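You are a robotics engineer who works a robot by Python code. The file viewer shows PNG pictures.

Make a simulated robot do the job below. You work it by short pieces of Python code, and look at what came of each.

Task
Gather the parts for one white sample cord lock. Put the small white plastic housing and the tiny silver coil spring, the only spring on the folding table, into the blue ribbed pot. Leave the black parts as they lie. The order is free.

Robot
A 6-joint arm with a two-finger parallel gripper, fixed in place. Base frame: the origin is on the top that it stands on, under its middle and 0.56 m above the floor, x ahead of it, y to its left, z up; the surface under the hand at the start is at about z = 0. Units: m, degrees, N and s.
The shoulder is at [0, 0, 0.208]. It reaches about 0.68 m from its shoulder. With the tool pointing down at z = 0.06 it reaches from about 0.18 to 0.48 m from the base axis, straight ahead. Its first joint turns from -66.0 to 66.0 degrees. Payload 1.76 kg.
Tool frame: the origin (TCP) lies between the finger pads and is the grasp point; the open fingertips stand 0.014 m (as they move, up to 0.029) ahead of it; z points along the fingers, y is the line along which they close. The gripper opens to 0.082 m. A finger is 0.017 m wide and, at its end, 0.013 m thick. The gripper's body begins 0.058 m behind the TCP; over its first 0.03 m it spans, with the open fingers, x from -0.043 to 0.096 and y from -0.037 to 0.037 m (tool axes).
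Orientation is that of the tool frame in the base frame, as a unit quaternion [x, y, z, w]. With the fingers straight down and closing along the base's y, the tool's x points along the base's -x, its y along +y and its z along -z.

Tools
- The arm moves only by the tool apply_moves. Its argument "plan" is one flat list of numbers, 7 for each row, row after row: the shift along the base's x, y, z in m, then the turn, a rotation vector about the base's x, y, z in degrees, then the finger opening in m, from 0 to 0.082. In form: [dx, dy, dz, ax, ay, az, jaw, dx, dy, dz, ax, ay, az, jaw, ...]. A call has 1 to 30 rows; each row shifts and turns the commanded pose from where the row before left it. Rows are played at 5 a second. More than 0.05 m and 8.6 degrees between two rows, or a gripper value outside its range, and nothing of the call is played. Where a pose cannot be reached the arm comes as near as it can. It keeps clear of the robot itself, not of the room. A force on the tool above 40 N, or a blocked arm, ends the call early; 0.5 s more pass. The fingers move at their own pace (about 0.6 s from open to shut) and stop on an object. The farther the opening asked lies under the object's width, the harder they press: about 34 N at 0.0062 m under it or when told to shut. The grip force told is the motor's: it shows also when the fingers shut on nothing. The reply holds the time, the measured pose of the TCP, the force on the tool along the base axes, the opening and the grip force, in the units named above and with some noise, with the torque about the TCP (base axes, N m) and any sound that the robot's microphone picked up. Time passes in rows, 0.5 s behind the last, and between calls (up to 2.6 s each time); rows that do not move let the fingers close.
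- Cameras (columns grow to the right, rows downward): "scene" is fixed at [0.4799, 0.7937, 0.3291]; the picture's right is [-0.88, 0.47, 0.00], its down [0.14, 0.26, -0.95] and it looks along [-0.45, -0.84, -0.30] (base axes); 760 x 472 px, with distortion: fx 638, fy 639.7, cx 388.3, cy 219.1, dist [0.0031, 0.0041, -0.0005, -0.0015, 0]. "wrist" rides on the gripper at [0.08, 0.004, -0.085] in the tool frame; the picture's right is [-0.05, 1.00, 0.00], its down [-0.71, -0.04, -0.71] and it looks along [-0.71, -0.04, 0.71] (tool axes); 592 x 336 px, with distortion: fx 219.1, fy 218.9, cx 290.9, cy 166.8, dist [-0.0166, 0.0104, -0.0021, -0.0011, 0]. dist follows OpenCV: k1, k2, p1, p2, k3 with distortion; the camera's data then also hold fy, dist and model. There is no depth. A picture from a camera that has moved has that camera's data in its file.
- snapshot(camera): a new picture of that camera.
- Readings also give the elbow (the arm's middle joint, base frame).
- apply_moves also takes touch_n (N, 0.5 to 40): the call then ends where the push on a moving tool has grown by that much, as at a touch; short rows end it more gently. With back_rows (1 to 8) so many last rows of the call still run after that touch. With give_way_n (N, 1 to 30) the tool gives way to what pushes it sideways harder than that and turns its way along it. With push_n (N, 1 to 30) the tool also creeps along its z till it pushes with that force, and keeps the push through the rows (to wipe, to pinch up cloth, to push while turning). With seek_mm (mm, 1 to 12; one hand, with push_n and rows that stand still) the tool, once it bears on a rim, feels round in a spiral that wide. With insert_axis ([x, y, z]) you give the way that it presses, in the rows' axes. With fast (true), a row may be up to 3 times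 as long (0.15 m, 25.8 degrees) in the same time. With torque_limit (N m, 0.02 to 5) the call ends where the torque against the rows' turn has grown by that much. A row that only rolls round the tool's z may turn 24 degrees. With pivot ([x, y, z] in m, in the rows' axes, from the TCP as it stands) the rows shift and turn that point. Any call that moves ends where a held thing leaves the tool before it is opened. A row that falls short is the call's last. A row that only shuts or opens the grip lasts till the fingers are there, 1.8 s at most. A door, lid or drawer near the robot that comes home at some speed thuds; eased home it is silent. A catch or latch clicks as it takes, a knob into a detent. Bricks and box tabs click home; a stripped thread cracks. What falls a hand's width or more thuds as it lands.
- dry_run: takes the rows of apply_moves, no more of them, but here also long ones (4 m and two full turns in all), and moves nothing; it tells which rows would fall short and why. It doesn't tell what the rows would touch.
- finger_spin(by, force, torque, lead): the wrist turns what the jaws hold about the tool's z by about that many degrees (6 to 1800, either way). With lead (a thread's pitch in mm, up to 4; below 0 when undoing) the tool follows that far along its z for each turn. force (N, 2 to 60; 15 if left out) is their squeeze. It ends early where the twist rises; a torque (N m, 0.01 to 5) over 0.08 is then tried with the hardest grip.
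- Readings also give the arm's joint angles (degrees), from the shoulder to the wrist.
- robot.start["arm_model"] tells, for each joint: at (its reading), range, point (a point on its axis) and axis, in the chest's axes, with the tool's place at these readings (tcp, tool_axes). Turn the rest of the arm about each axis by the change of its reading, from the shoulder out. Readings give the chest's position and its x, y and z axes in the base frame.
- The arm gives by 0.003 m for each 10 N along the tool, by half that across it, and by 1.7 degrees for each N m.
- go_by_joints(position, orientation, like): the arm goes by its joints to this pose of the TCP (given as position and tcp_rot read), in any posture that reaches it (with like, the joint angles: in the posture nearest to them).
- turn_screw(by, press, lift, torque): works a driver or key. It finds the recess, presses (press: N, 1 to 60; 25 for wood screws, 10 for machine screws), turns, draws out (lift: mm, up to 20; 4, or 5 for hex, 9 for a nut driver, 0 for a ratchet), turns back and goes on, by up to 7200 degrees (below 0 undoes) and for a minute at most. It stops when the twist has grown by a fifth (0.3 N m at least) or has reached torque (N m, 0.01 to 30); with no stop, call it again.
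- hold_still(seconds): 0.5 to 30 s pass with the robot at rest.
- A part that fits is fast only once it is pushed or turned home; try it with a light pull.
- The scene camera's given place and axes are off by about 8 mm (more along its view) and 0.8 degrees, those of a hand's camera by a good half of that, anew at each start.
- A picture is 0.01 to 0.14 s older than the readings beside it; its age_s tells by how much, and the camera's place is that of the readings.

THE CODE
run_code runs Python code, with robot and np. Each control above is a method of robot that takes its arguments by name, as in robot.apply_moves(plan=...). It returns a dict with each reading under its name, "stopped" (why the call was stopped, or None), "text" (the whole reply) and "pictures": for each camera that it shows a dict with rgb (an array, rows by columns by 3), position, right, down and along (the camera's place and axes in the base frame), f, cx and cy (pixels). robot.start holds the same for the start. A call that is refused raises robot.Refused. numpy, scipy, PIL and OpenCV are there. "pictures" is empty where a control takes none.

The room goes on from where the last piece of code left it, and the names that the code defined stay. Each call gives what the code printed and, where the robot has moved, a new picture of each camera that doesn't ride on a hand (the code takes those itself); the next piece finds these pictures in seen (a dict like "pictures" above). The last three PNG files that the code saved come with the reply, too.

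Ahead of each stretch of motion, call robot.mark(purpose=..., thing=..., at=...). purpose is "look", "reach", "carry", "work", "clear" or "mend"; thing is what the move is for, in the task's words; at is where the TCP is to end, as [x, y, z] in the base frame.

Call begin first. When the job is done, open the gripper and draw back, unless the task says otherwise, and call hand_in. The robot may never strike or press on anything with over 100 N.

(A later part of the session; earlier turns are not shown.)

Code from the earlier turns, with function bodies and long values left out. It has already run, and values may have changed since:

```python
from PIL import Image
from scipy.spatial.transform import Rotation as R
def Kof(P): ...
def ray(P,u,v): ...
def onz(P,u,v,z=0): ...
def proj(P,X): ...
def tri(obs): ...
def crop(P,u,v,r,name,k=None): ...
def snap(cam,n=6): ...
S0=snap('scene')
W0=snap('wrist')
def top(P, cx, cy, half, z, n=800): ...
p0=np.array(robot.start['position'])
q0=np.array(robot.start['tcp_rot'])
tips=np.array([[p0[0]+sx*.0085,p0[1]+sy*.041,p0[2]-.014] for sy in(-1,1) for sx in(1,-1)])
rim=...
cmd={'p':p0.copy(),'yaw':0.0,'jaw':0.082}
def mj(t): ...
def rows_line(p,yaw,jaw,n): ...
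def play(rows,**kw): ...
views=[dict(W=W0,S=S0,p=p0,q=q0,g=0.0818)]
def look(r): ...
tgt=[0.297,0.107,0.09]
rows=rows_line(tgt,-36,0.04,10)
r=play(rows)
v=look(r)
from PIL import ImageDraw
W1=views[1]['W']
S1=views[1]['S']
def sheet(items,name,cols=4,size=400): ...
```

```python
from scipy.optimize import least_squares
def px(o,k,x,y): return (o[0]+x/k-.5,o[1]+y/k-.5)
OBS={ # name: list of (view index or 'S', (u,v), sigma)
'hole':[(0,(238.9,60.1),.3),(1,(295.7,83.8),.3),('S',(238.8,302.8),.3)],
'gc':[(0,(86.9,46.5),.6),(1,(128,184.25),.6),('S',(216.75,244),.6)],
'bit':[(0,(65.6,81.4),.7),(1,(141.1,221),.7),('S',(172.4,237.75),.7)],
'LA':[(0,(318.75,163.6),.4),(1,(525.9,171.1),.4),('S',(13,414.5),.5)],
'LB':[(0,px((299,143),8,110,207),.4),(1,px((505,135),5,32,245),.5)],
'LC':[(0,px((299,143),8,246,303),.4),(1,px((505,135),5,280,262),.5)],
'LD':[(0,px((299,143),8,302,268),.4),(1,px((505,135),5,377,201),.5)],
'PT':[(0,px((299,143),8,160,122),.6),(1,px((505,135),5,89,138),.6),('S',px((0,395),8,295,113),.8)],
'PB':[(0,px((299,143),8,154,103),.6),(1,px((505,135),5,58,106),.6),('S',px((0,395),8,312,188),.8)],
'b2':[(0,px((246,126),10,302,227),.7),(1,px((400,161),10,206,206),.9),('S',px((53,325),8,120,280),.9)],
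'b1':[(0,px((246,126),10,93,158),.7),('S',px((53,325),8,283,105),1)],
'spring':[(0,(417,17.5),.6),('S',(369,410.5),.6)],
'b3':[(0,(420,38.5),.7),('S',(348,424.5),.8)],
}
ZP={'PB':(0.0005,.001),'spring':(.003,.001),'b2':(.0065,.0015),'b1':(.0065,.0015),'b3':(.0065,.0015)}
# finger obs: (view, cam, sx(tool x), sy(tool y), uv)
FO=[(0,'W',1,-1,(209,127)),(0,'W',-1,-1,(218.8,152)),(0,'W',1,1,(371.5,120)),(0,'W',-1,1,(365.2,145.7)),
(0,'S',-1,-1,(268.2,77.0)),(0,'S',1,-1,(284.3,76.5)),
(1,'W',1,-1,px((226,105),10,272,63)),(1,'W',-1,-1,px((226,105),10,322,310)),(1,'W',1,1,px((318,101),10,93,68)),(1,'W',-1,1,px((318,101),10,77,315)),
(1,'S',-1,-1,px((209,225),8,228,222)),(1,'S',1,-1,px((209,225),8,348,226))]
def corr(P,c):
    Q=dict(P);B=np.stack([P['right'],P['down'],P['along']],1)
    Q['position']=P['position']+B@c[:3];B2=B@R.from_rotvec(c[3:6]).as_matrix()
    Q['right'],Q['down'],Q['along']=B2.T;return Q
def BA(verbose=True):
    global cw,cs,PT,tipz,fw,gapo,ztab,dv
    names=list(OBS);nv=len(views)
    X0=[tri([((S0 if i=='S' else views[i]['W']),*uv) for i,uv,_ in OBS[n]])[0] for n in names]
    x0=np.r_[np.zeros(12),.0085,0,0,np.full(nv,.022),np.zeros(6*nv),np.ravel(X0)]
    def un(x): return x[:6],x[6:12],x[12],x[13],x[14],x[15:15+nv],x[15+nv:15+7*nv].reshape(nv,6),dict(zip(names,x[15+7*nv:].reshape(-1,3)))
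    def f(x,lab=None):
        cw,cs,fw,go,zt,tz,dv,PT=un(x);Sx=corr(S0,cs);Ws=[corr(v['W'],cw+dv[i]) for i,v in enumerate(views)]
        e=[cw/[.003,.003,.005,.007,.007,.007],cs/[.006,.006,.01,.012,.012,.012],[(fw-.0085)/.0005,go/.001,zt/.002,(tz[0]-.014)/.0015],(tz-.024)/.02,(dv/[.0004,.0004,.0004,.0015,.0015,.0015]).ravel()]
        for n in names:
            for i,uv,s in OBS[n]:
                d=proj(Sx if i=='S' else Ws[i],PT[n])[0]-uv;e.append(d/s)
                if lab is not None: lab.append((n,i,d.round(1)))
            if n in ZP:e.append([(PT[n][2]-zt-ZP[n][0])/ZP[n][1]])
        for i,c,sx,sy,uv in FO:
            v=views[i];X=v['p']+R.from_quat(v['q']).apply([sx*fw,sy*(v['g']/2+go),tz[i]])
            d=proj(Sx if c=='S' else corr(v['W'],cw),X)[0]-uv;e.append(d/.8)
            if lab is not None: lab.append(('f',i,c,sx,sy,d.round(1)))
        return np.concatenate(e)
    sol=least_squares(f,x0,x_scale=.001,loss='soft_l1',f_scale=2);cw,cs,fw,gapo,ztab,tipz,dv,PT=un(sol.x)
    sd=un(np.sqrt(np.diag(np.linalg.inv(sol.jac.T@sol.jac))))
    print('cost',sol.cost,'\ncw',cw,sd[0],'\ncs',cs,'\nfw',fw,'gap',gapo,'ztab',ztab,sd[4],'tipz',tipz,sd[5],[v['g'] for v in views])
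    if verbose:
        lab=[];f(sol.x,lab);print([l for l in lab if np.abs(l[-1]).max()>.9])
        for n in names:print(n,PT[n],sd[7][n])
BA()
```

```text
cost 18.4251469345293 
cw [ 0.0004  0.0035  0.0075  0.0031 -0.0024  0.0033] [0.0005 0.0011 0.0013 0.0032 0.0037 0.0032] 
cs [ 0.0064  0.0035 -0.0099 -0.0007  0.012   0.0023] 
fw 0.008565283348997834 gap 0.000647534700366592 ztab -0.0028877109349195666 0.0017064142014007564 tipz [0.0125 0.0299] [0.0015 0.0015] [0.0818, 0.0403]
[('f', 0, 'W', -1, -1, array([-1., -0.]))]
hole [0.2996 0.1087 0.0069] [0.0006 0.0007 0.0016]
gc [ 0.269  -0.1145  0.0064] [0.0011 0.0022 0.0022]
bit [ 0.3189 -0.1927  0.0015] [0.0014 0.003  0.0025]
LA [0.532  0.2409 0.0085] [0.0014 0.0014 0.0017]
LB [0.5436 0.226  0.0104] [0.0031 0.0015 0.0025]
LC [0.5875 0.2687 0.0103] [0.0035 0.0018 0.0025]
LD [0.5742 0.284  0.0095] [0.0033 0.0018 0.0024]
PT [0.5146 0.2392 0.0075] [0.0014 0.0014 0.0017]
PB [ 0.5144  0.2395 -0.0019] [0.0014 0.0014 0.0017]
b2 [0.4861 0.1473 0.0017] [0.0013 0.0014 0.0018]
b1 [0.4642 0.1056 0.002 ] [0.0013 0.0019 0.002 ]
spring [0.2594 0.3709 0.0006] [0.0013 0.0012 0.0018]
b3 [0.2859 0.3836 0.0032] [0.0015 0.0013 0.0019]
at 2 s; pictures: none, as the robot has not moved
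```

```python
Wc=corr(W1,cw+dv[1])
zc=ztab+.005
a=onz(Wc,*px((276,64),10,218,70),zc);b=onz(Wc,*px((276,64),10,187,368),zc+.002)
l=onz(Wc,*px((276,64),10,88,215),zc);rr=onz(Wc,*px((276,64),10,310,215),zc)
print(a,b,(a+b)/2,np.degrees(np.arctan2(*(b-a)[[1,0]])),np.linalg.norm(b-a),l,rr,(l+rr)/2,np.linalg.norm(l-rr))
hc=((a+b)/2+(l+rr)/2)/2
yaw=float(np.clip(np.degrees(np.arctan2(*(b-a)[[1,0]])),-43,-33))
robot.mark(purpose='reach',thing='small white plastic housing',at=[float(hc[0]),float(hc[1]),0.029])
r=play(rows_line([hc[0]+.0005,hc[1]+.0003,0.044],yaw,0.03,5))
v=look(r)
Image.fromarray(v['W']['rgb']).resize((1776,1008),Image.LANCZOS).save('w.png')
```

```text
[0.2939 0.1148 0.0021] [0.3106 0.0983 0.0041] [0.3022 0.1066 0.0031] -44.67013729459428 0.023537165780922464 [0.2962 0.0999 0.0021] [0.3074 0.1134 0.0021] [0.3018 0.1066 0.0021] 0.017572703949578477
time: 3.9
position: [0.3022, 0.1062, 0.0428]
tcp_rot: [0.365, 0.931, -0.001, -0.001]
wrist_force: [-0.3, 0.8, -0.4]
torque: [0.0, -0.01, 0.03]
grip_width: 0.0304
grip_force: 0.1
joint angles: [-19.5, 28.1, 0.0, 107.8, 0.0, 44.3, 62.3]
elbow: [0.1229, 0.0432, 0.4003]
joints allow a turn about the tool's z of: [110.0, -230.0]
chest position: [0.0011, -0.0017, 0.2079]
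chest axes: [[1.0, 0.0, 0.0], [0.0, 1.0, 0.0], [0.0, 0.0, 1.0]]
stopped None cmd {'p': array([0.3025, 0.1069, 0.044 ]), 'yaw': np.float64(-43.0), 'jaw': np.float64(0.03)}
at 4 s; pictures: scene, w.png
```

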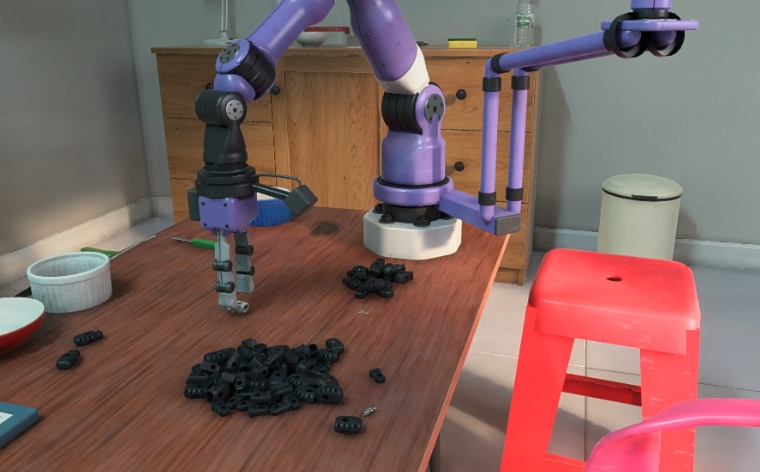

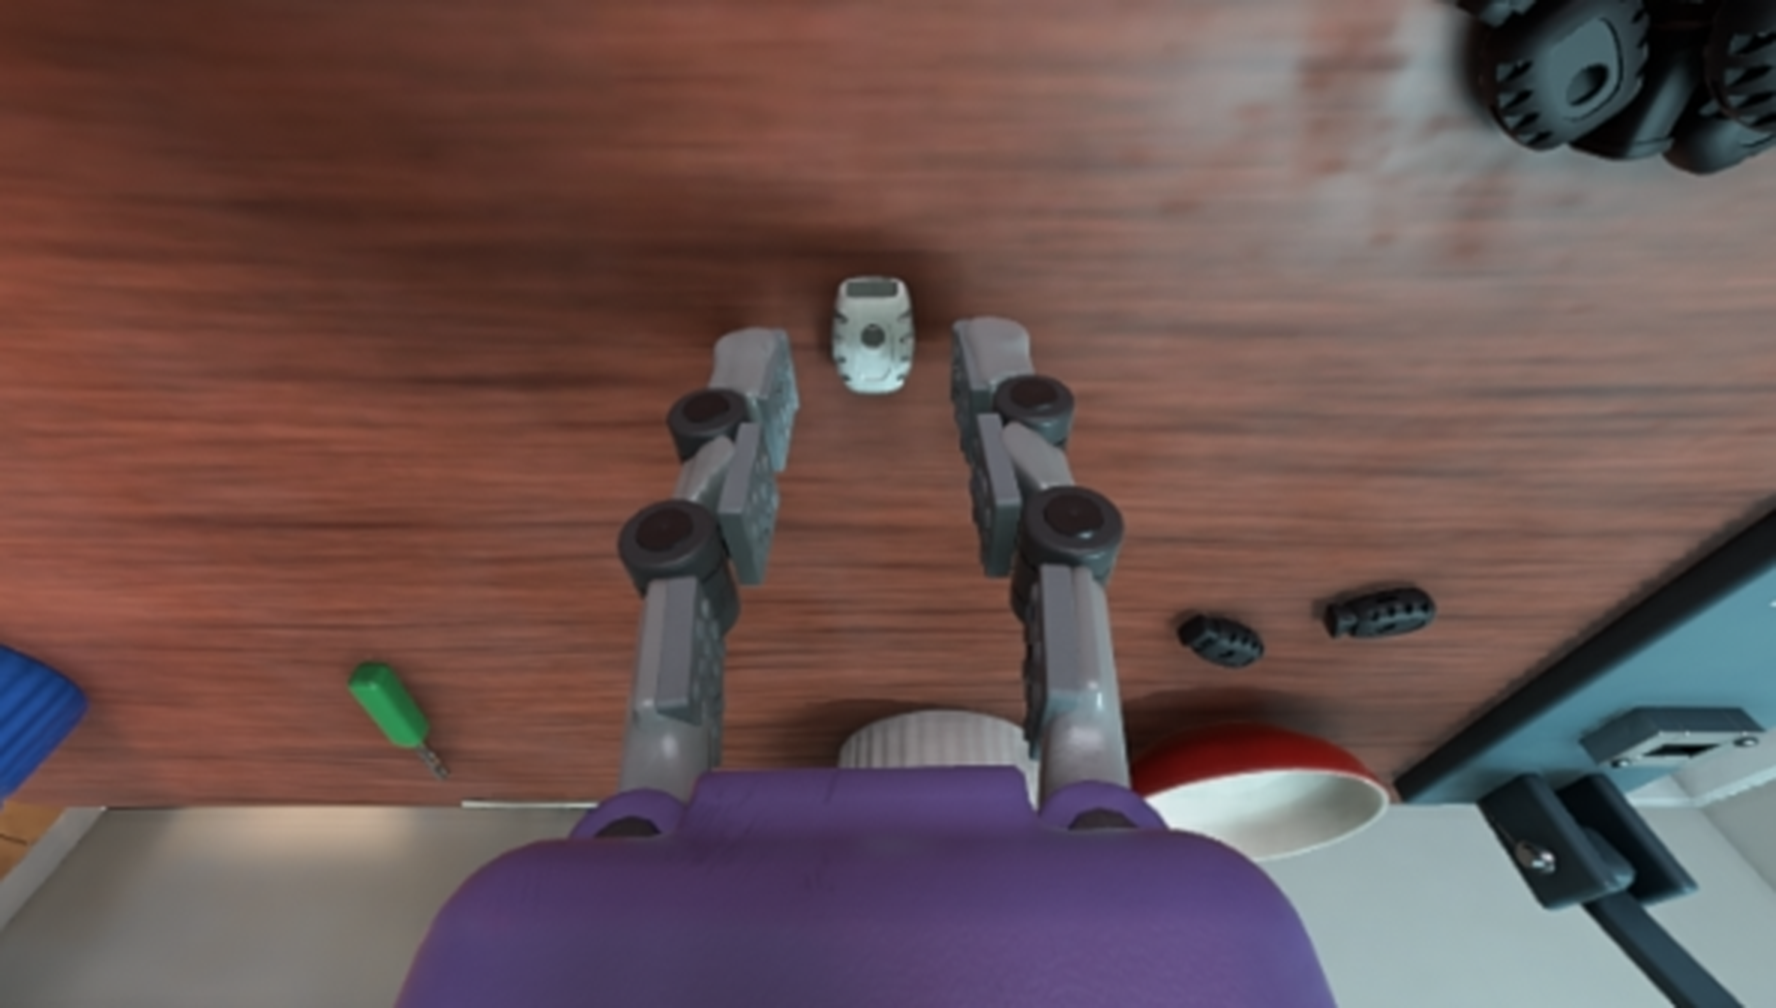

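```python
W2=views[2]['W'];S2=views[2]['S']
sheet([(W2,291,111,25),(W2,133,240,25),(W2,407,213,20),(W2,460,204,25),(W2,254,124,20),(W2,328,120,20),(S2,234,296,25),(W2,20,240,40)],'m.png')
```

```text
at 4 s; pictures: m.png
```

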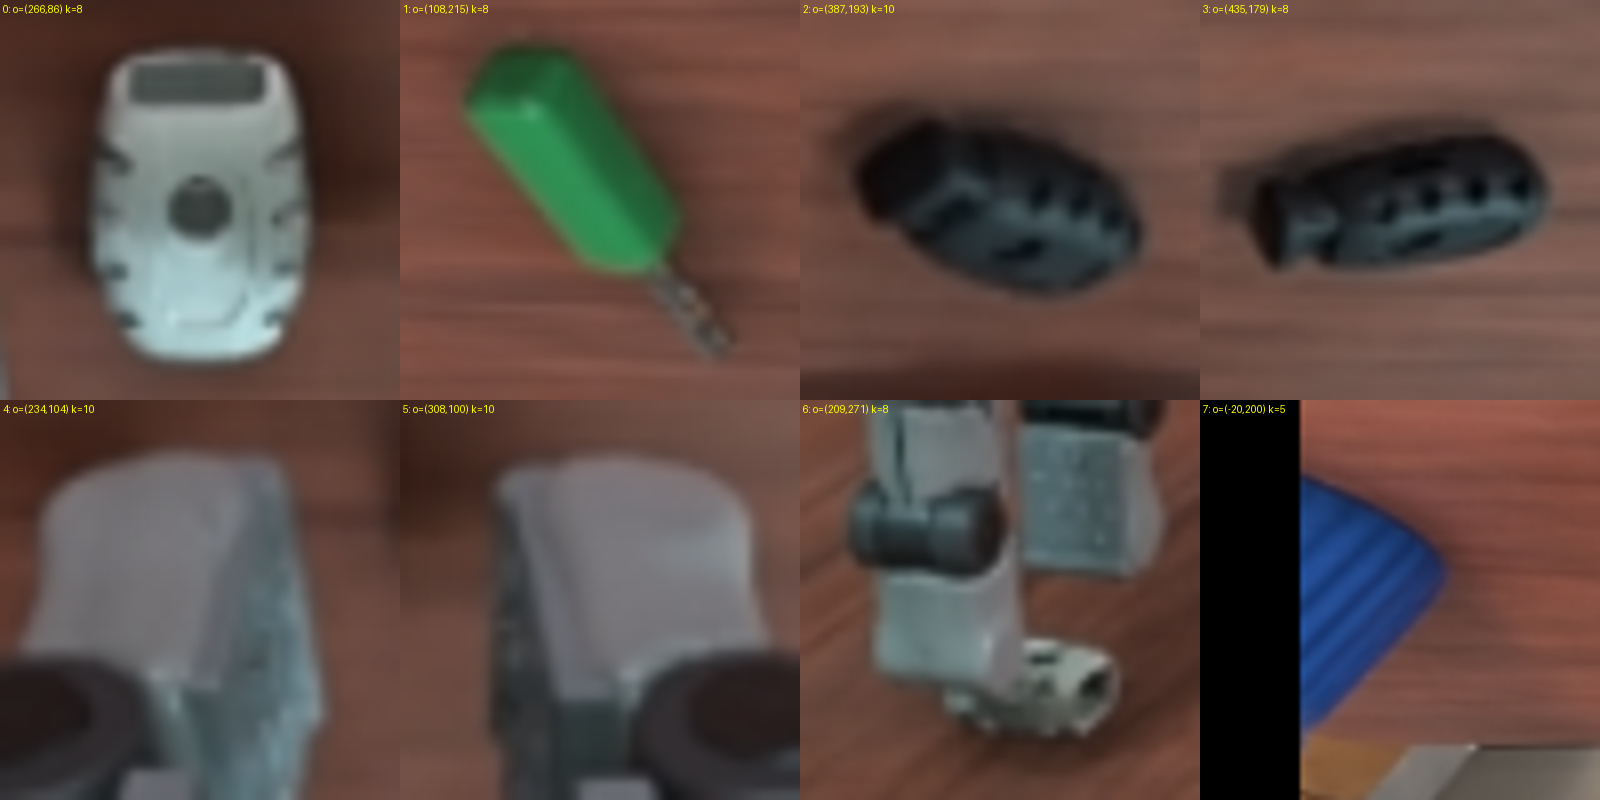

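```python
OBS['hole'].append((2,px((266,86),8,200,209),.3))
OBS['gc'].append((2,px((108,215),8,131,108),.6))
OBS['bit'].append((2,px((108,215),8,325,355),.7))
OBS['b1'].append((2,px((387,193),10,203,208),1))
OBS['b2'].append((2,px((435,179),8,202,203),1))
OBS['mouth']=[(2,px((266,86),8,197,83),.4),(1,px((276,64),10,217,76),.4),('S',px((217,286),10,290,208),.6)]
FO+=[(2,'W',1,-1,px((234,104),10,282,60)),(2,'W',-1,-1,px((234,104),10,326,310)),(2,'W',1,1,px((308,100),10,96,72)),(2,'W',-1,1,px((308,100),10,90,320)),
(2,'S',-1,-1,px((209,271),8,222,168)),(2,'S',1,-1,px((209,271),8,332,177))]
BA()
Wc=corr(W2,cw+dv[2]);zc=PT['mouth'][2]
l=onz(Wc,*px((266,86),8,90,220),zc);rr=onz(Wc,*px((266,86),8,312,220),zc);print(l,rr,(l+rr)/2,np.linalg.norm(l-rr))
Sc=corr(S0,cs)
def circ(X):
    X=np.array(X)[:,:2];c=np.linalg.lstsq(np.c_[2*X,np.ones(len(X))],(X**2).sum(1),rcond=None)[0];return c[:2],np.sqrt(c[2]+c[0]**2+c[1]**2)
for z in(.04,.045,.05):print(z,circ([onz(Sc,u,v_,z) for u,v_ in rim]))
print('front',onz(Sc,*px((226,167),6,1190-960,838-480),ztab),[onz(Wc,*px((-20,200),5,*q),ztab) for q in[(102,75),(180,112),(235,150)]])
```

```text
cost 27.14264736643 
cw [ 0.0003  0.0029  0.008  -0.0003 -0.0029  0.003 ] [0.0005 0.001  0.0011 0.0028 0.0034 0.0031] 
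cs [ 0.0062  0.0041 -0.0072  0.      0.0108  0.006 ] 
fw 0.008552887622125237 gap 0.00041769866375387905 ztab -0.0020978395094324114 0.0015275553250405488 tipz [0.0127 0.0298 0.0277] [0.0014 0.0015 0.0014] [0.0818, 0.0403, 0.0304]
[('f', 1, 'W', 1, -1, array([1.5, 0.5])), ('f', 1, 'W', -1, -1, array([1.3, 0.3])), ('f', 1, 'S', -1, -1, array([0.9, 1.3])), ('f', 1, 'S', 1, -1, array([-0.4,  1.5])), ('f', 2, 'S', 1, -1, array([-1.1, -0.3]))]
hole [0.3003 0.1083 0.0079] [0.0004 0.0005 0.0015]
gc [ 0.2699 -0.114   0.0077] [0.001  0.0019 0.0019]
bit [ 0.3194 -0.1917  0.0035] [0.0013 0.0026 0.0022]
LA [0.5319 0.2397 0.0097] [0.0012 0.0012 0.0016]
LB [0.5443 0.2251 0.0111] [0.0031 0.0014 0.0024]
LC [0.5882 0.2678 0.0111] [0.0035 0.0017 0.0024]
LD [0.575  0.2831 0.0102] [0.0032 0.0017 0.0023]
PT [0.5145 0.2381 0.0086] [0.0012 0.0012 0.0016]
PB [ 0.5144  0.2383 -0.0008] [0.0012 0.0012 0.0016]
b2 [0.4861 0.1464 0.003 ] [0.0011 0.0011 0.0016]
b1 [0.4644 0.1045 0.0032] [0.0011 0.0012 0.0016]
spring [0.2604 0.3697 0.0011] [0.0013 0.0011 0.0016]
b3 [0.2867 0.3823 0.0037] [0.0014 0.0012 0.0017]
mouth [0.2944 0.1142 0.0046] [0.0005 0.0006 0.0016]
[0.2963 0.1003 0.0046] [0.3087 0.1122 0.0046] [0.3025 0.1062 0.0046] 0.017175429485225973
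0.04 (array([ 0.1484, -0.2474]), np.float64(0.045801776803493476))
0.045 (array([ 0.1541, -0.2291]), np.float64(0.04500467229687453))
0.05 (array([ 0.1599, -0.2108]), np.float64(0.04420756779025713))
front [ 0.171  -0.194  -0.0021] [array([ 0.171 , -0.1952, -0.0021]), array([ 0.1829, -0.2043, -0.0021]), array([ 0.1925, -0.2183, -0.0021])]
at 4 s; pictures: none, as the robot has not moved
```

```python
robot.mark(purpose='reach',thing='small white plastic housing',at=[0.3023,0.1062,0.0295])
r=play([[0,0,-.005,0,0,0,.03],[0,0,-.005,0,0,0,.03],[0,0,-.0033,0,0,0,.03]],touch_n=4)
if not r['stopped']:
    r=play([[0,0,0,0,0,0,.013]]*2)
v=look(r)
sheet([(v['W'],291,125,50),(v['S'],234,296,25)],'m.png',2,800)
```

```text
time: 5.0
position: [0.3027, 0.107, 0.0295]
tcp_rot: [0.365, 0.931, 0.0, -0.001]
wrist_force: [0.0, -0.6, 0.1]
torque: [0.04, 0.0, 0.0]
grip_width: 0.0304
grip_force: 0.1
joint angles: [-19.4, 30.2, 0.0, 108.3, 0.0, 41.6, 62.2]
elbow: [0.1277, 0.0437, 0.3932]
joints allow a turn about the tool's z of: [110.0, -230.0]
chest position: [0.0011, -0.0017, 0.2079]
chest axes: [[1.0, 0.0, 0.0], [0.0, 1.0, 0.0], [0.0, 0.0, 1.0]]
stopped None cmd {'p': array([0.3025, 0.1069, 0.0307]), 'yaw': np.float64(-43.0), 'jaw': np.float64(0.03)}
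time: 6.2
position: [0.3026, 0.1069, 0.0294]
tcp_rot: [0.365, 0.931, 0.0, -0.001]
wrist_force: [-0.5, 0.0, 0.1]
mean force: [0.0, -0.13, 0.15]
torque: [0.01, 0.02, -0.02]
grip_width: 0.0169
grip_force: 15.2
joint angles: [-19.4, 30.2, 0.0, 108.3, 0.0, 41.6, 62.2]
elbow: [0.1277, 0.0437, 0.3932]
joints allow a turn about the tool's z of: [110.0, -230.0]
chest position: [0.0011, -0.0017, 0.2079]
chest axes: [[1.0, 0.0, 0.0], [0.0, 1.0, 0.0], [0.0, 0.0, 1.0]]
stopped None cmd {'p': array([0.3025, 0.1069, 0.0307]), 'yaw': np.float64(-43.0), 'jaw': np.float64(0.013)}
at 6 s; pictures: scene, m.png
```

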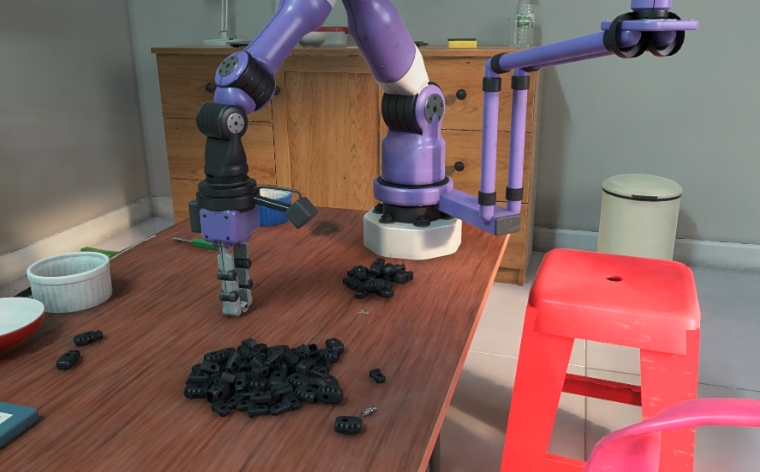

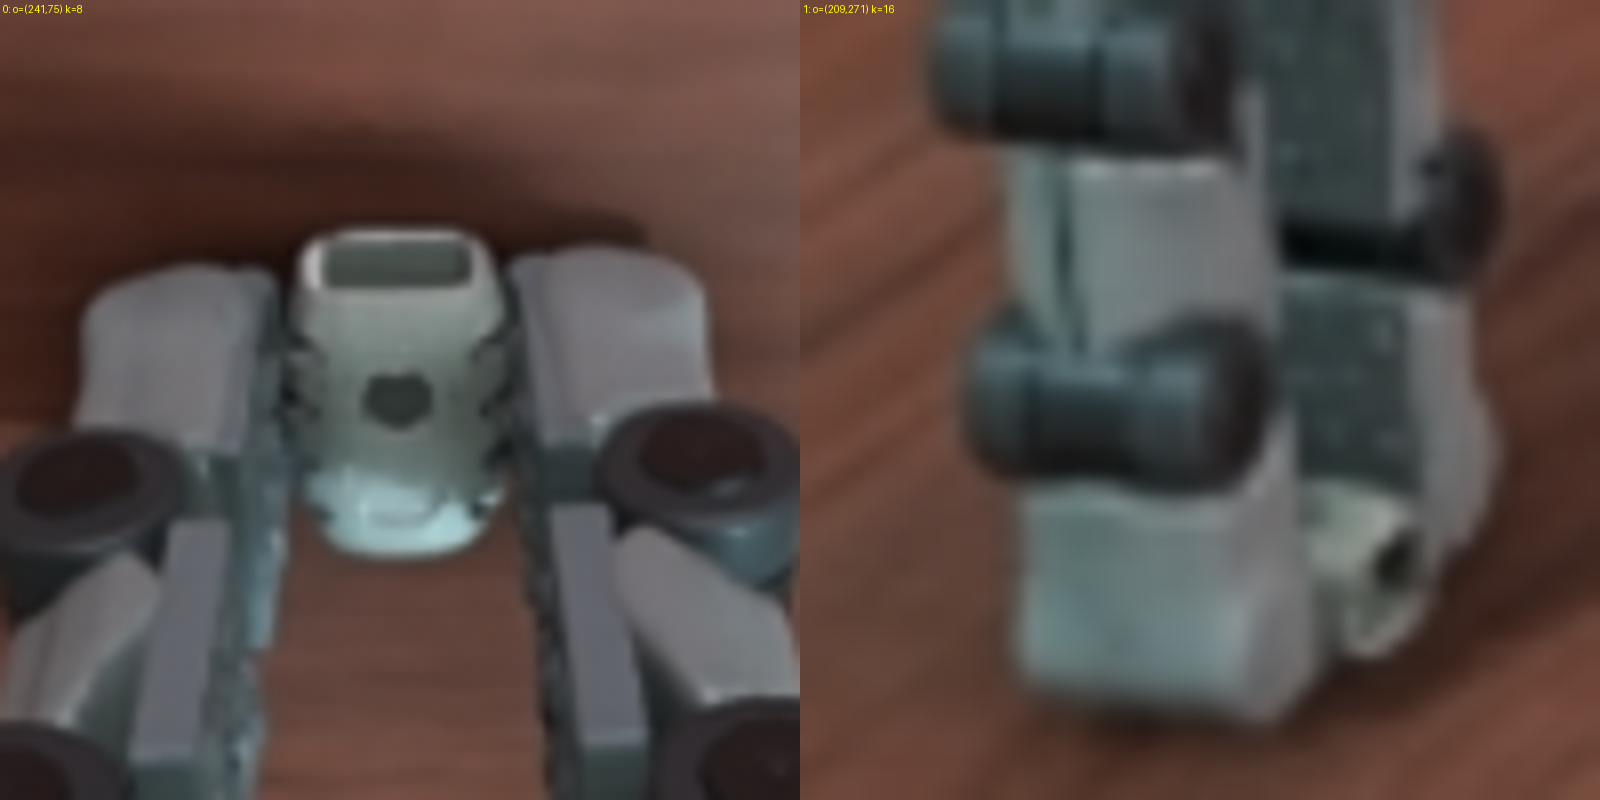

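```python
from math import comb
def rows_bez(ctrl,yaw,jaw,n):
    C=np.array([cmd['p'],*ctrl],float);m=len(C)-1
    ss=np.array([mj(i/n) for i in range(n+1)])
    # arc-length parametrised
    t=np.linspace(0,1,400);B=sum(comb(m,k)*((t**k*(1-t)**(m-k))[:,None])*C[k] for k in range(m+1))
    L=np.r_[0,np.cumsum(np.linalg.norm(np.diff(B,axis=0),axis=1))];Pn=np.stack([np.interp(ss*L[-1],L,B[:,j]) for j in range(3)],1)
    rows=np.c_[np.diff(Pn,axis=0),np.zeros((n,2)),np.diff(ss)*(yaw-cmd['yaw']),np.full(n,jaw)]
    return rows,Pn
rows,Pn=rows_bez([[0.3025,0.1069,0.15],[0.31,0.02,0.135],[0.23,-0.19,0.135],[0.158,-0.237,0.135],[0.158,-0.237,0.10]],-50,.013,17)
print(Pn,np.linalg.norm(rows[:,:3],axis=1).max())
d=robot.dry_run(plan=[float(x) for x in rows.ravel()])['text'];print(d)
if 'every row' in d:
    robot.mark(purpose='carry',thing='small white plastic housing',at=[0.158,-0.237,0.036])
    r=play(rows)
    v=look(r)
    Image.fromarray(v['W']['rgb']).resize((1776,1008),Image.LANCZOS).save('w.png')
    crop(v['S'],266,190,45,'g.png')
```

```text
[[ 0.3025  0.1069  0.0307]
 [ 0.3025  0.1068  0.0352]
 [ 0.3025  0.1061  0.0478]
 [ 0.3026  0.1023  0.0672]
 [ 0.3018  0.0908  0.09  ]
 [ 0.2987  0.0675  0.1094]
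 [ 0.2922  0.0359  0.1214]
 [ 0.2827  0.0005  0.1281]
 [ 0.2708 -0.0363  0.1315]
 [ 0.2569 -0.0732  0.1329]
 [ 0.2414 -0.1088  0.133 ]
 [ 0.225  -0.1422  0.1319]
 [ 0.2082 -0.1723  0.1298]
 [ 0.1917 -0.1979  0.1266]
 [ 0.1765 -0.2181  0.1217]
 [ 0.1643 -0.2316  0.1141]
 [ 0.1585 -0.2366  0.1044]
 [ 0.158  -0.237   0.1   ]] 0.03941685491359655
every row is in reach
time: 9.9
position: [0.1556, -0.2368, 0.0977]
tcp_rot: [0.421, 0.907, -0.002, -0.002]
wrist_force: [0.2, -1.5, -0.1]
torque: [0.02, -0.06, -0.01]
grip_width: 0.0169
grip_force: 15.4
joint angles: [56.3, 12.1, 0.0, 115.9, 0.4, 52.0, -6.7]
elbow: [0.0405, -0.0594, 0.4274]
joints allow a turn about the tool's z of: [170.0, -160.0]
chest position: [0.0011, -0.0017, 0.2079]
chest axes: [[1.0, 0.0, 0.0], [0.0, 1.0, 0.0], [0.0, 0.0, 1.0]]
stopped None cmd {'p': array([ 0.158, -0.237,  0.1  ]), 'yaw': np.float64(-50.0), 'jaw': np.float64(0.013)}
at 10 s; pictures: scene, w.png, g.png
```

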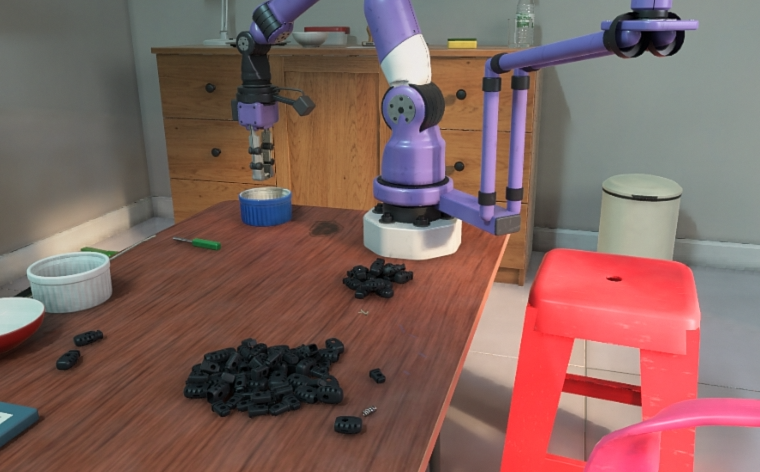

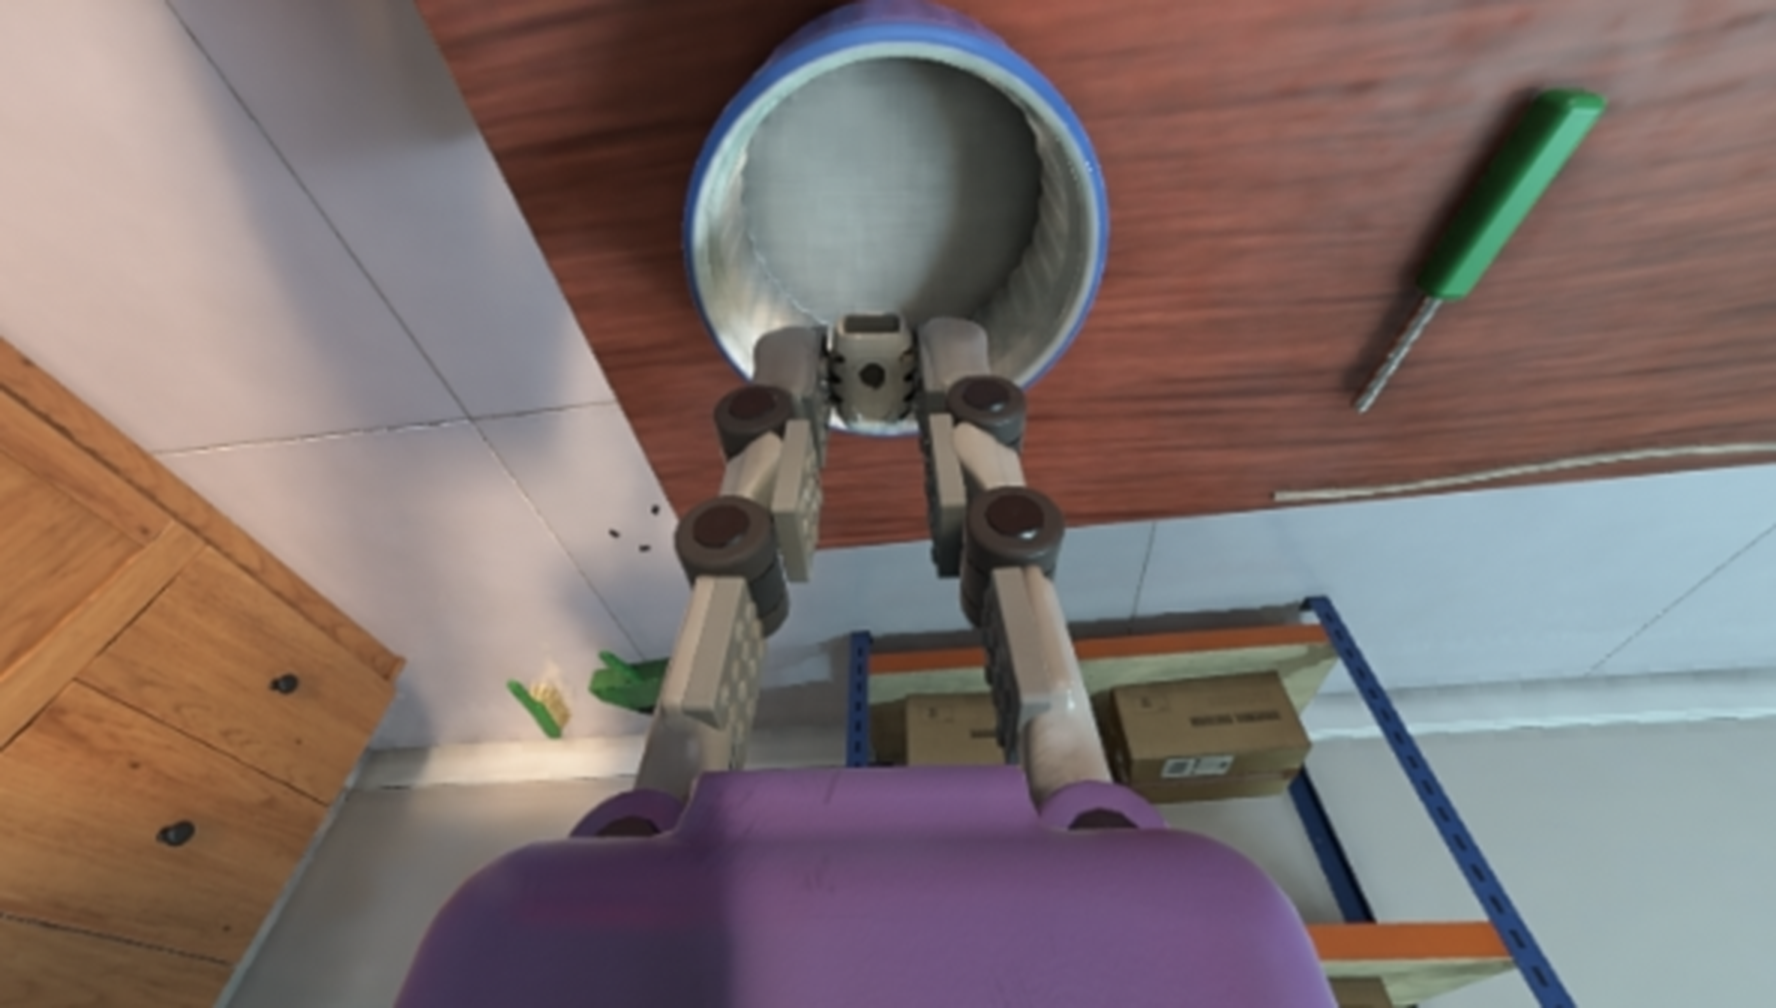

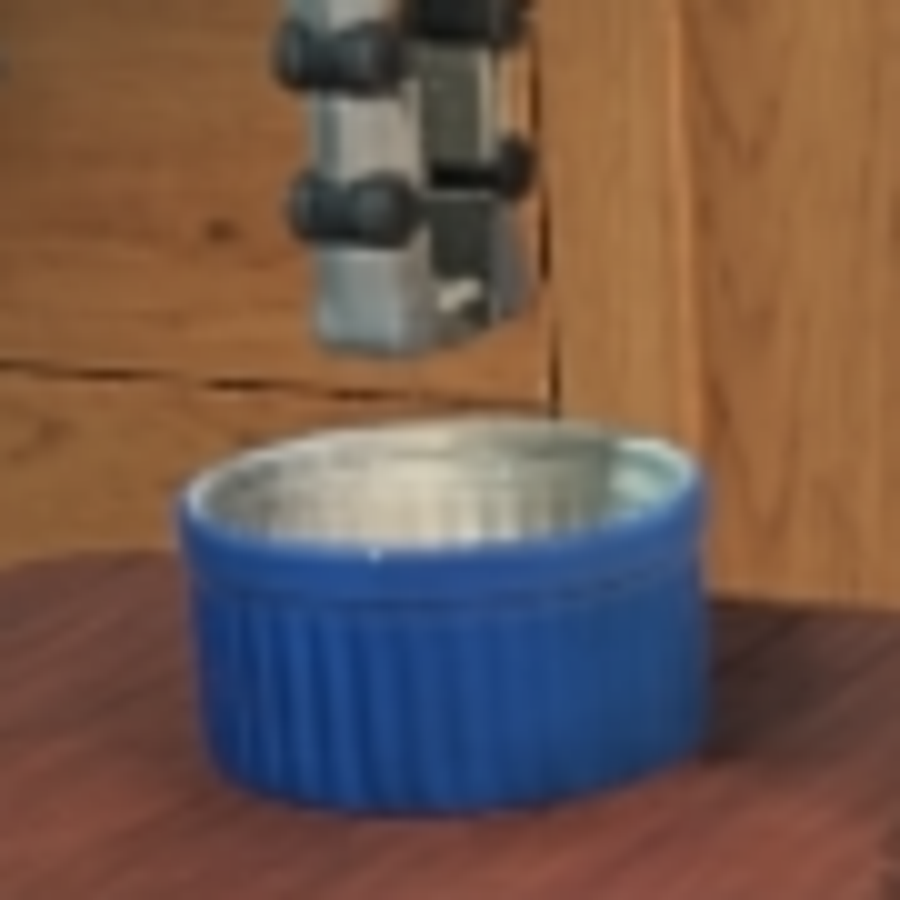

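```python
W4=views[4]['W'];Wc=corr(W4,cw)
rimw=[(692,240),(720,155),(790,72),(890,42),(990,62),(1060,122),(1098,220),(1075,320),(1030,372),(720,345),(880,430)]
for z in(.04,.044,.048):print('rim',z,circ([onz(Wc,*px((0,0),3,*q),z) for q in rimw]))
fl=[(742,180),(748,235),(775,285),(812,316),(985,305),(1025,255),(1042,195),(1035,135),(755,125)]
for z in(.002,.005,.008):print('floor',z,circ([onz(Wc,*px((0,0),3,*q),z) for q in fl]))
print(proj(Wc,PT['gc']),proj(Wc,PT['bit']),W4['position']-R.from_quat(views[4]['q']).apply([.0794,.0046,-.085]))
sheet([(W4,522,40,20),(W4,458,130,20)],'m.png',2)
```

```text
rim 0.04 (array([ 0.1591, -0.2334]), np.float64(0.044483766589206615))
rim 0.044 (array([ 0.1578, -0.2319]), np.float64(0.04322341810139281))
rim 0.048 (array([ 0.1566, -0.2304]), np.float64(0.04196306961358026))
floor 0.002 (array([ 0.1589, -0.2329]), np.float64(0.03960181580451547))
floor 0.005 (array([ 0.1582, -0.232 ]), np.float64(0.03893876223641031))
floor 0.008 (array([ 0.1575, -0.2311]), np.float64(0.03827570866830233))
[[530.8114  29.1612]] [[448.2365 134.7466]] [ 0.1574 -0.238   0.0997]
at 10 s; pictures: m.png
```

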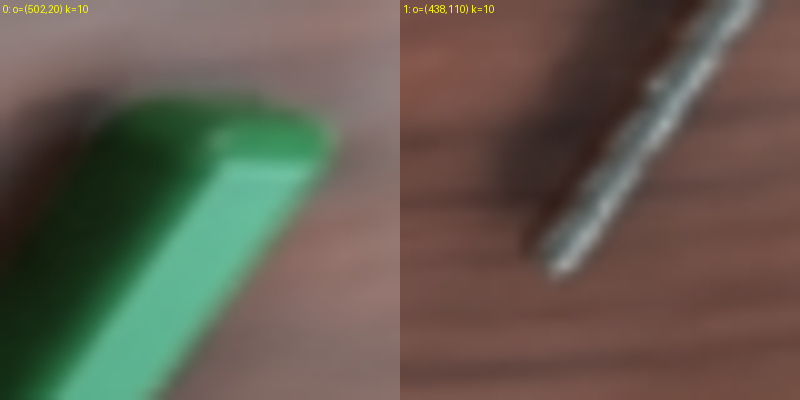

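```python
potc=np.array([.158,-.232]);hd=np.array([np.cos(np.radians(-50)),np.sin(np.radians(-50))])
t=potc+.010*hd
robot.mark(purpose='carry',thing='small white plastic housing',at=[float(t[0]),float(t[1]),0.035])
rows,Pn=rows_bez([[t[0],t[1],.085],[t[0],t[1],.042]],-50,.013,5)
r=play(rows)
if not r['stopped'] and abs(r['wrist_force'][2])<2.5:
    r=play([[0,0,-.0016,0,0,0,.013]]*6,touch_n=2)
v=look(r)
Image.fromarray(v['W']['rgb']).resize((1776,1008),Image.LANCZOS).save('w.png')
```

```text
time: 11.4
position: [0.1648, -0.2408, 0.0425]
tcp_rot: [0.422, 0.907, -0.001, 0.001]
wrist_force: [0.0, 0.7, -0.2]
torque: [0.0, 0.0, 0.01]
grip_width: 0.0169
grip_force: 14.8
joint angles: [55.6, 22.4, 0.0, 117.6, 0.0, 39.8, -5.8]
elbow: [0.0634, -0.0896, 0.4146]
joints allow a turn about the tool's z of: [170.0, -160.0]
chest position: [0.0011, -0.0017, 0.2079]
chest axes: [[1.0, 0.0, 0.0], [0.0, 1.0, 0.0], [0.0, 0.0, 1.0]]
stopped None cmd {'p': array([ 0.1644, -0.2397,  0.042 ]), 'yaw': np.float64(-50.0), 'jaw': np.float64(0.013)}
time: 12.7
position: [0.1627, -0.2413, 0.0378]
tcp_rot: [0.422, 0.907, 0.0, 0.0]
wrist_force: [0.4, 0.0, 0.5]
torque: [-0.02, -0.03, 0.06]
grip_width: 0.0169
grip_force: 15.5
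joint angles: [55.6, 23.2, 0.0, 117.7, 0.0, 38.9, -5.8]
elbow: [0.0629, -0.0938, 0.4109]
joints allow a turn about the tool's z of: [170.0, -160.0]
chest position: [0.0011, -0.0017, 0.2079]
chest axes: [[1.0, 0.0, 0.0], [0.0, 1.0, 0.0], [0.0, 0.0, 1.0]]
stopped in row 4: the force on the tool changed by as much as was asked; the commanded pose now lies on the row's line, as far along as the tool got
stopped stopped in row 4: the force on the tool changed by as much as was asked; the commanded pose now lies on the row's line, as far along as the tool got cmd {'p': array([ 0.1644, -0.2397,  0.0324]), 'yaw': np.float64(-50.0), 'jaw': np.float64(0.013)}
at 13 s; pictures: scene, w.png
```

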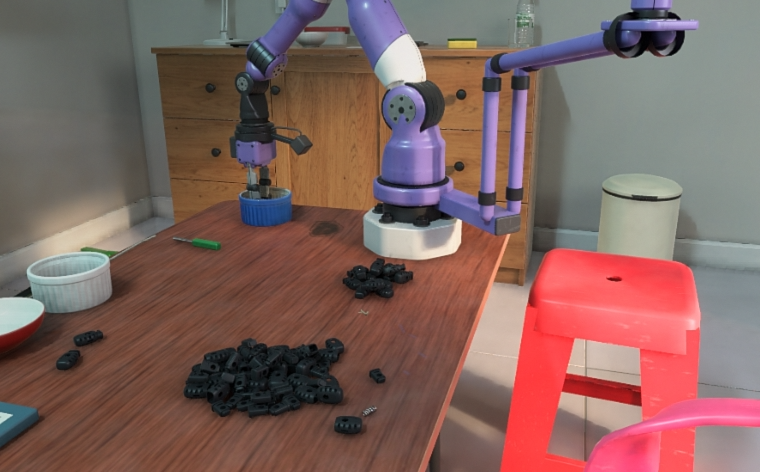

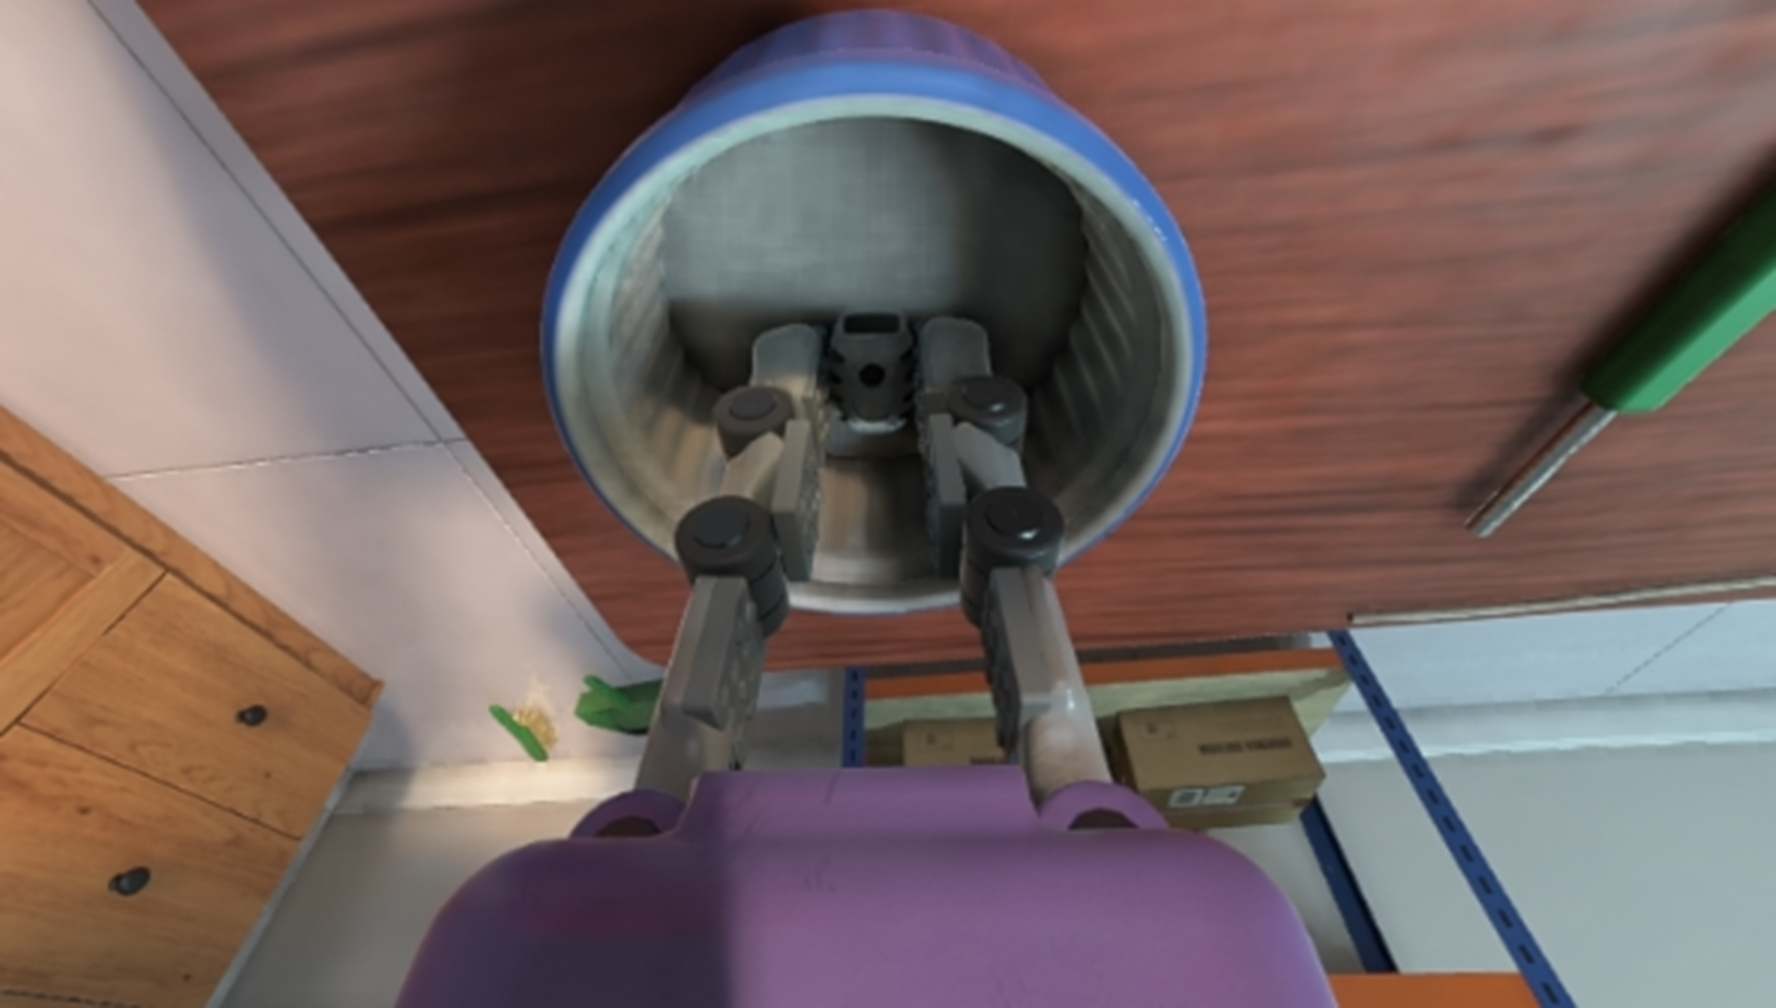

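```python
cmd['p'][2]=0.0375
robot.mark(purpose='clear',thing='small white plastic housing',at=[0.164,-0.24,0.10])
up,_=rows_bez([[cmd['p'][0],cmd['p'][1],.10]],-50,.024,4)
r=play(np.vstack([[[0,0,0,0,0,0,.024]],up]))
v=look(r)
Image.fromarray(v['W']['rgb']).resize((1776,1008),Image.LANCZOS).save('w.png')
```

```text
time: 14.5
position: [0.1642, -0.2385, 0.0999]
tcp_rot: [0.422, 0.907, -0.001, 0.001]
wrist_force: [0.3, 0.5, 0.0]
torque: [-0.02, -0.04, 0.02]
grip_width: 0.0237
grip_force: 0.0
joint angles: [55.4, 12.9, 0.0, 114.5, 0.1, 52.4, -5.6]
elbow: [0.042, -0.0626, 0.4303]
joints allow a turn about the tool's z of: [170.0, -160.0]
chest position: [0.0011, -0.0017, 0.2079]
chest axes: [[1.0, 0.0, 0.0], [0.0, 1.0, 0.0], [0.0, 0.0, 1.0]]
stopped None cmd {'p': array([ 0.1644, -0.2397,  0.1   ]), 'yaw': np.float64(-50.0), 'jaw': np.float64(0.024)}
at 14 s; pictures: scene, w.png
```

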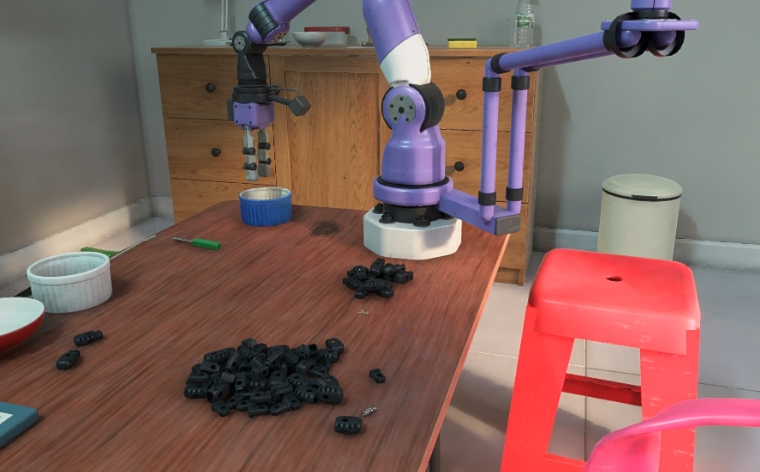

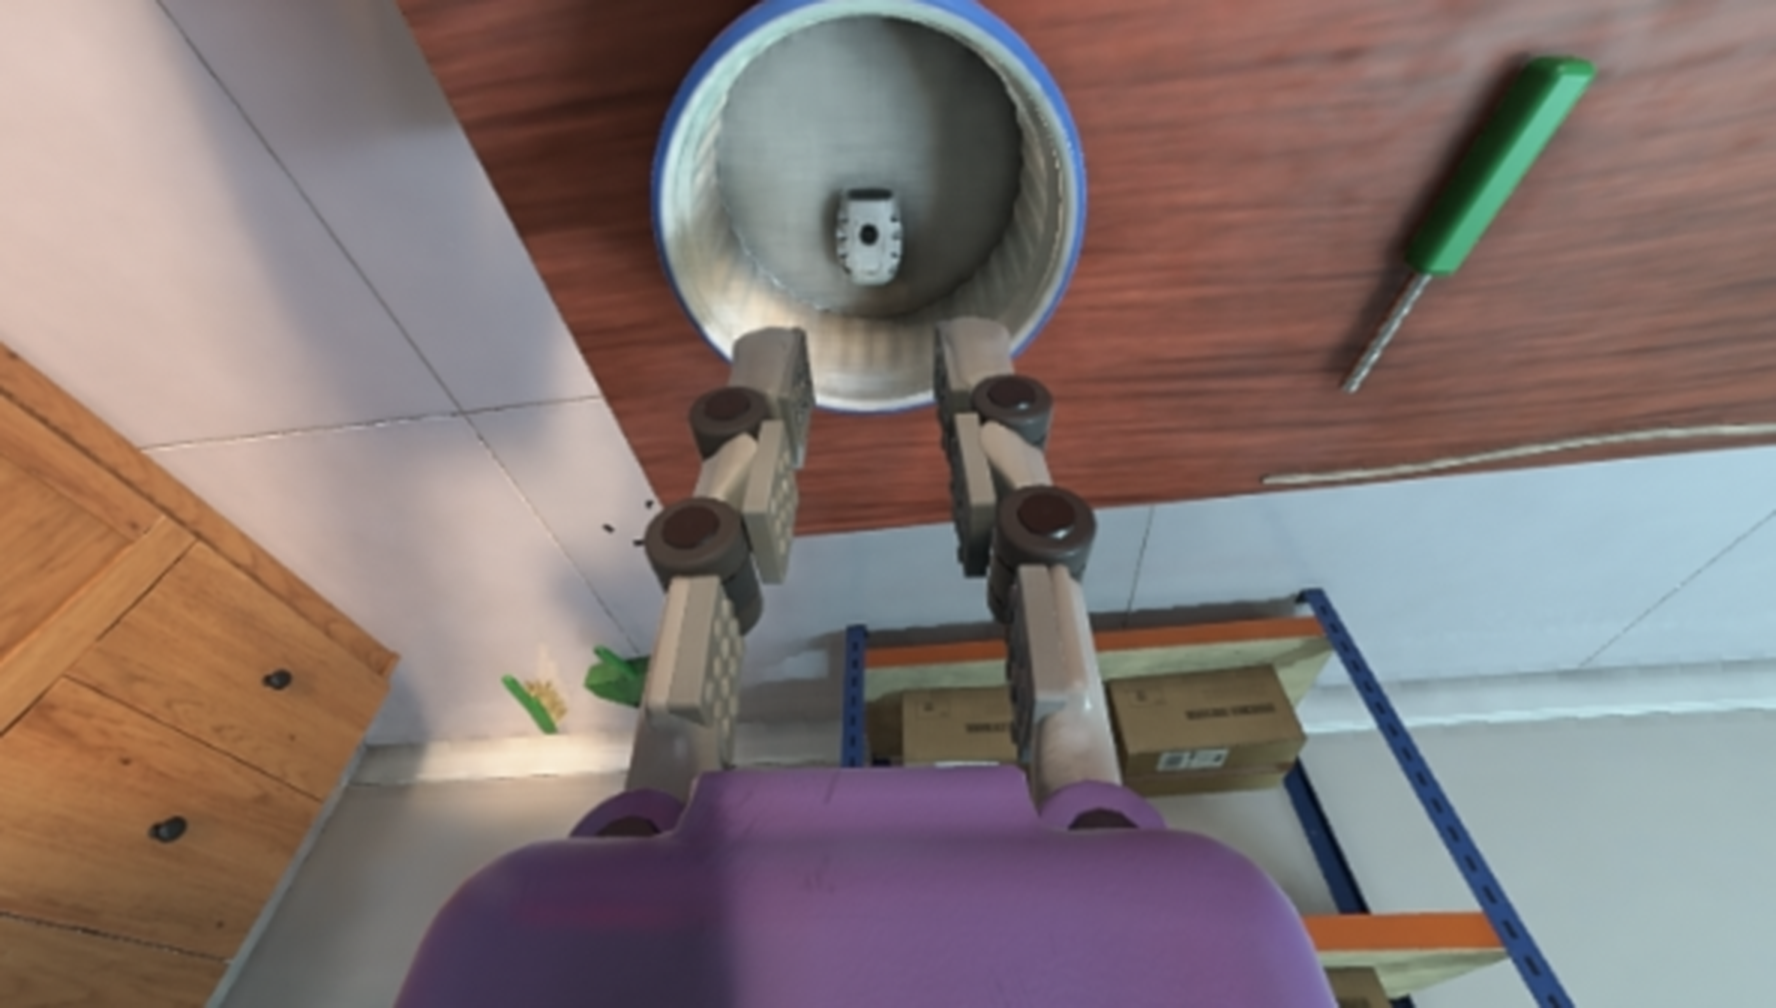

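```python
rows,Pn=rows_bez([[0.27,-0.10,0.125],[0.29,0.12,0.125],[0.262,0.35,0.125],[0.2604,0.3697,0.105],[0.2604,0.3697,0.062]],15,.018,21)
print(Pn,np.linalg.norm(rows[:,:3],axis=1).max())
d=robot.dry_run(plan=[float(x) for x in rows.ravel()]+[0,0,-.036,0,0,0,.018])['text'];print(d)
if 'every row' in d:
    robot.mark(purpose='reach',thing='tiny silver coil spring',at=[0.2604,0.3697,0.028])
    r=play(rows)
    v=look(r)
    Image.fromarray(v['W']['rgb']).resize((1776,1008),Image.LANCZOS).save('w.png')
    sheet([(v['W'],291,110,40),(v['S'],366,395,40)],'m.png',2,800)
```

```text
[[ 0.1644 -0.2397  0.1   ]
 [ 0.167  -0.2362  0.1006]
 [ 0.1741 -0.2262  0.1023]
 [ 0.1846 -0.2099  0.1047]
 [ 0.1972 -0.1874  0.1076]
 [ 0.2106 -0.1591  0.1106]
 [ 0.2236 -0.1255  0.1134]
 [ 0.2356 -0.0875  0.1159]
 [ 0.2458 -0.0459  0.118 ]
 [ 0.2541 -0.0016  0.1196]
 [ 0.2604  0.0443  0.1206]
 [ 0.2647  0.0908  0.1209]
 [ 0.2674  0.137   0.1206]
 [ 0.2686  0.182   0.1195]
 [ 0.2685  0.2249  0.1176]
 [ 0.2675  0.2647  0.1145]
 [ 0.2658  0.3005  0.11  ]
 [ 0.2638  0.3312  0.1033]
 [ 0.2618  0.3549  0.0931]
 [ 0.2606  0.3673  0.0784]
 [ 0.2604  0.3696  0.0663]
 [ 0.2604  0.3697  0.062 ]] 0.04673682389343995
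every row is in reach
time: 19.2
position: [0.2597, 0.3693, 0.0624]
tcp_rot: [-0.13, 0.992, 0.0, -0.001]
wrist_force: [0.4, 0.2, -0.3]
torque: [0.0, -0.01, -0.02]
grip_width: 0.0174
grip_force: 0.1
joint angles: [-54.9, 57.4, 0.0, 50.7, -0.2, 71.9, 40.1]
elbow: [0.1189, 0.1715, 0.3106]
joints allow a turn about the tool's z of: [130.0, -210.0]
chest position: [0.0011, -0.0017, 0.2079]
chest axes: [[1.0, 0.0, 0.0], [0.0, 1.0, 0.0], [0.0, 0.0, 1.0]]
stopped None cmd {'p': array([0.2604, 0.3697, 0.062 ]), 'yaw': np.float64(15.000000000000014), 'jaw': np.float64(0.018)}
at 19 s; pictures: scene, w.png, m.png
```

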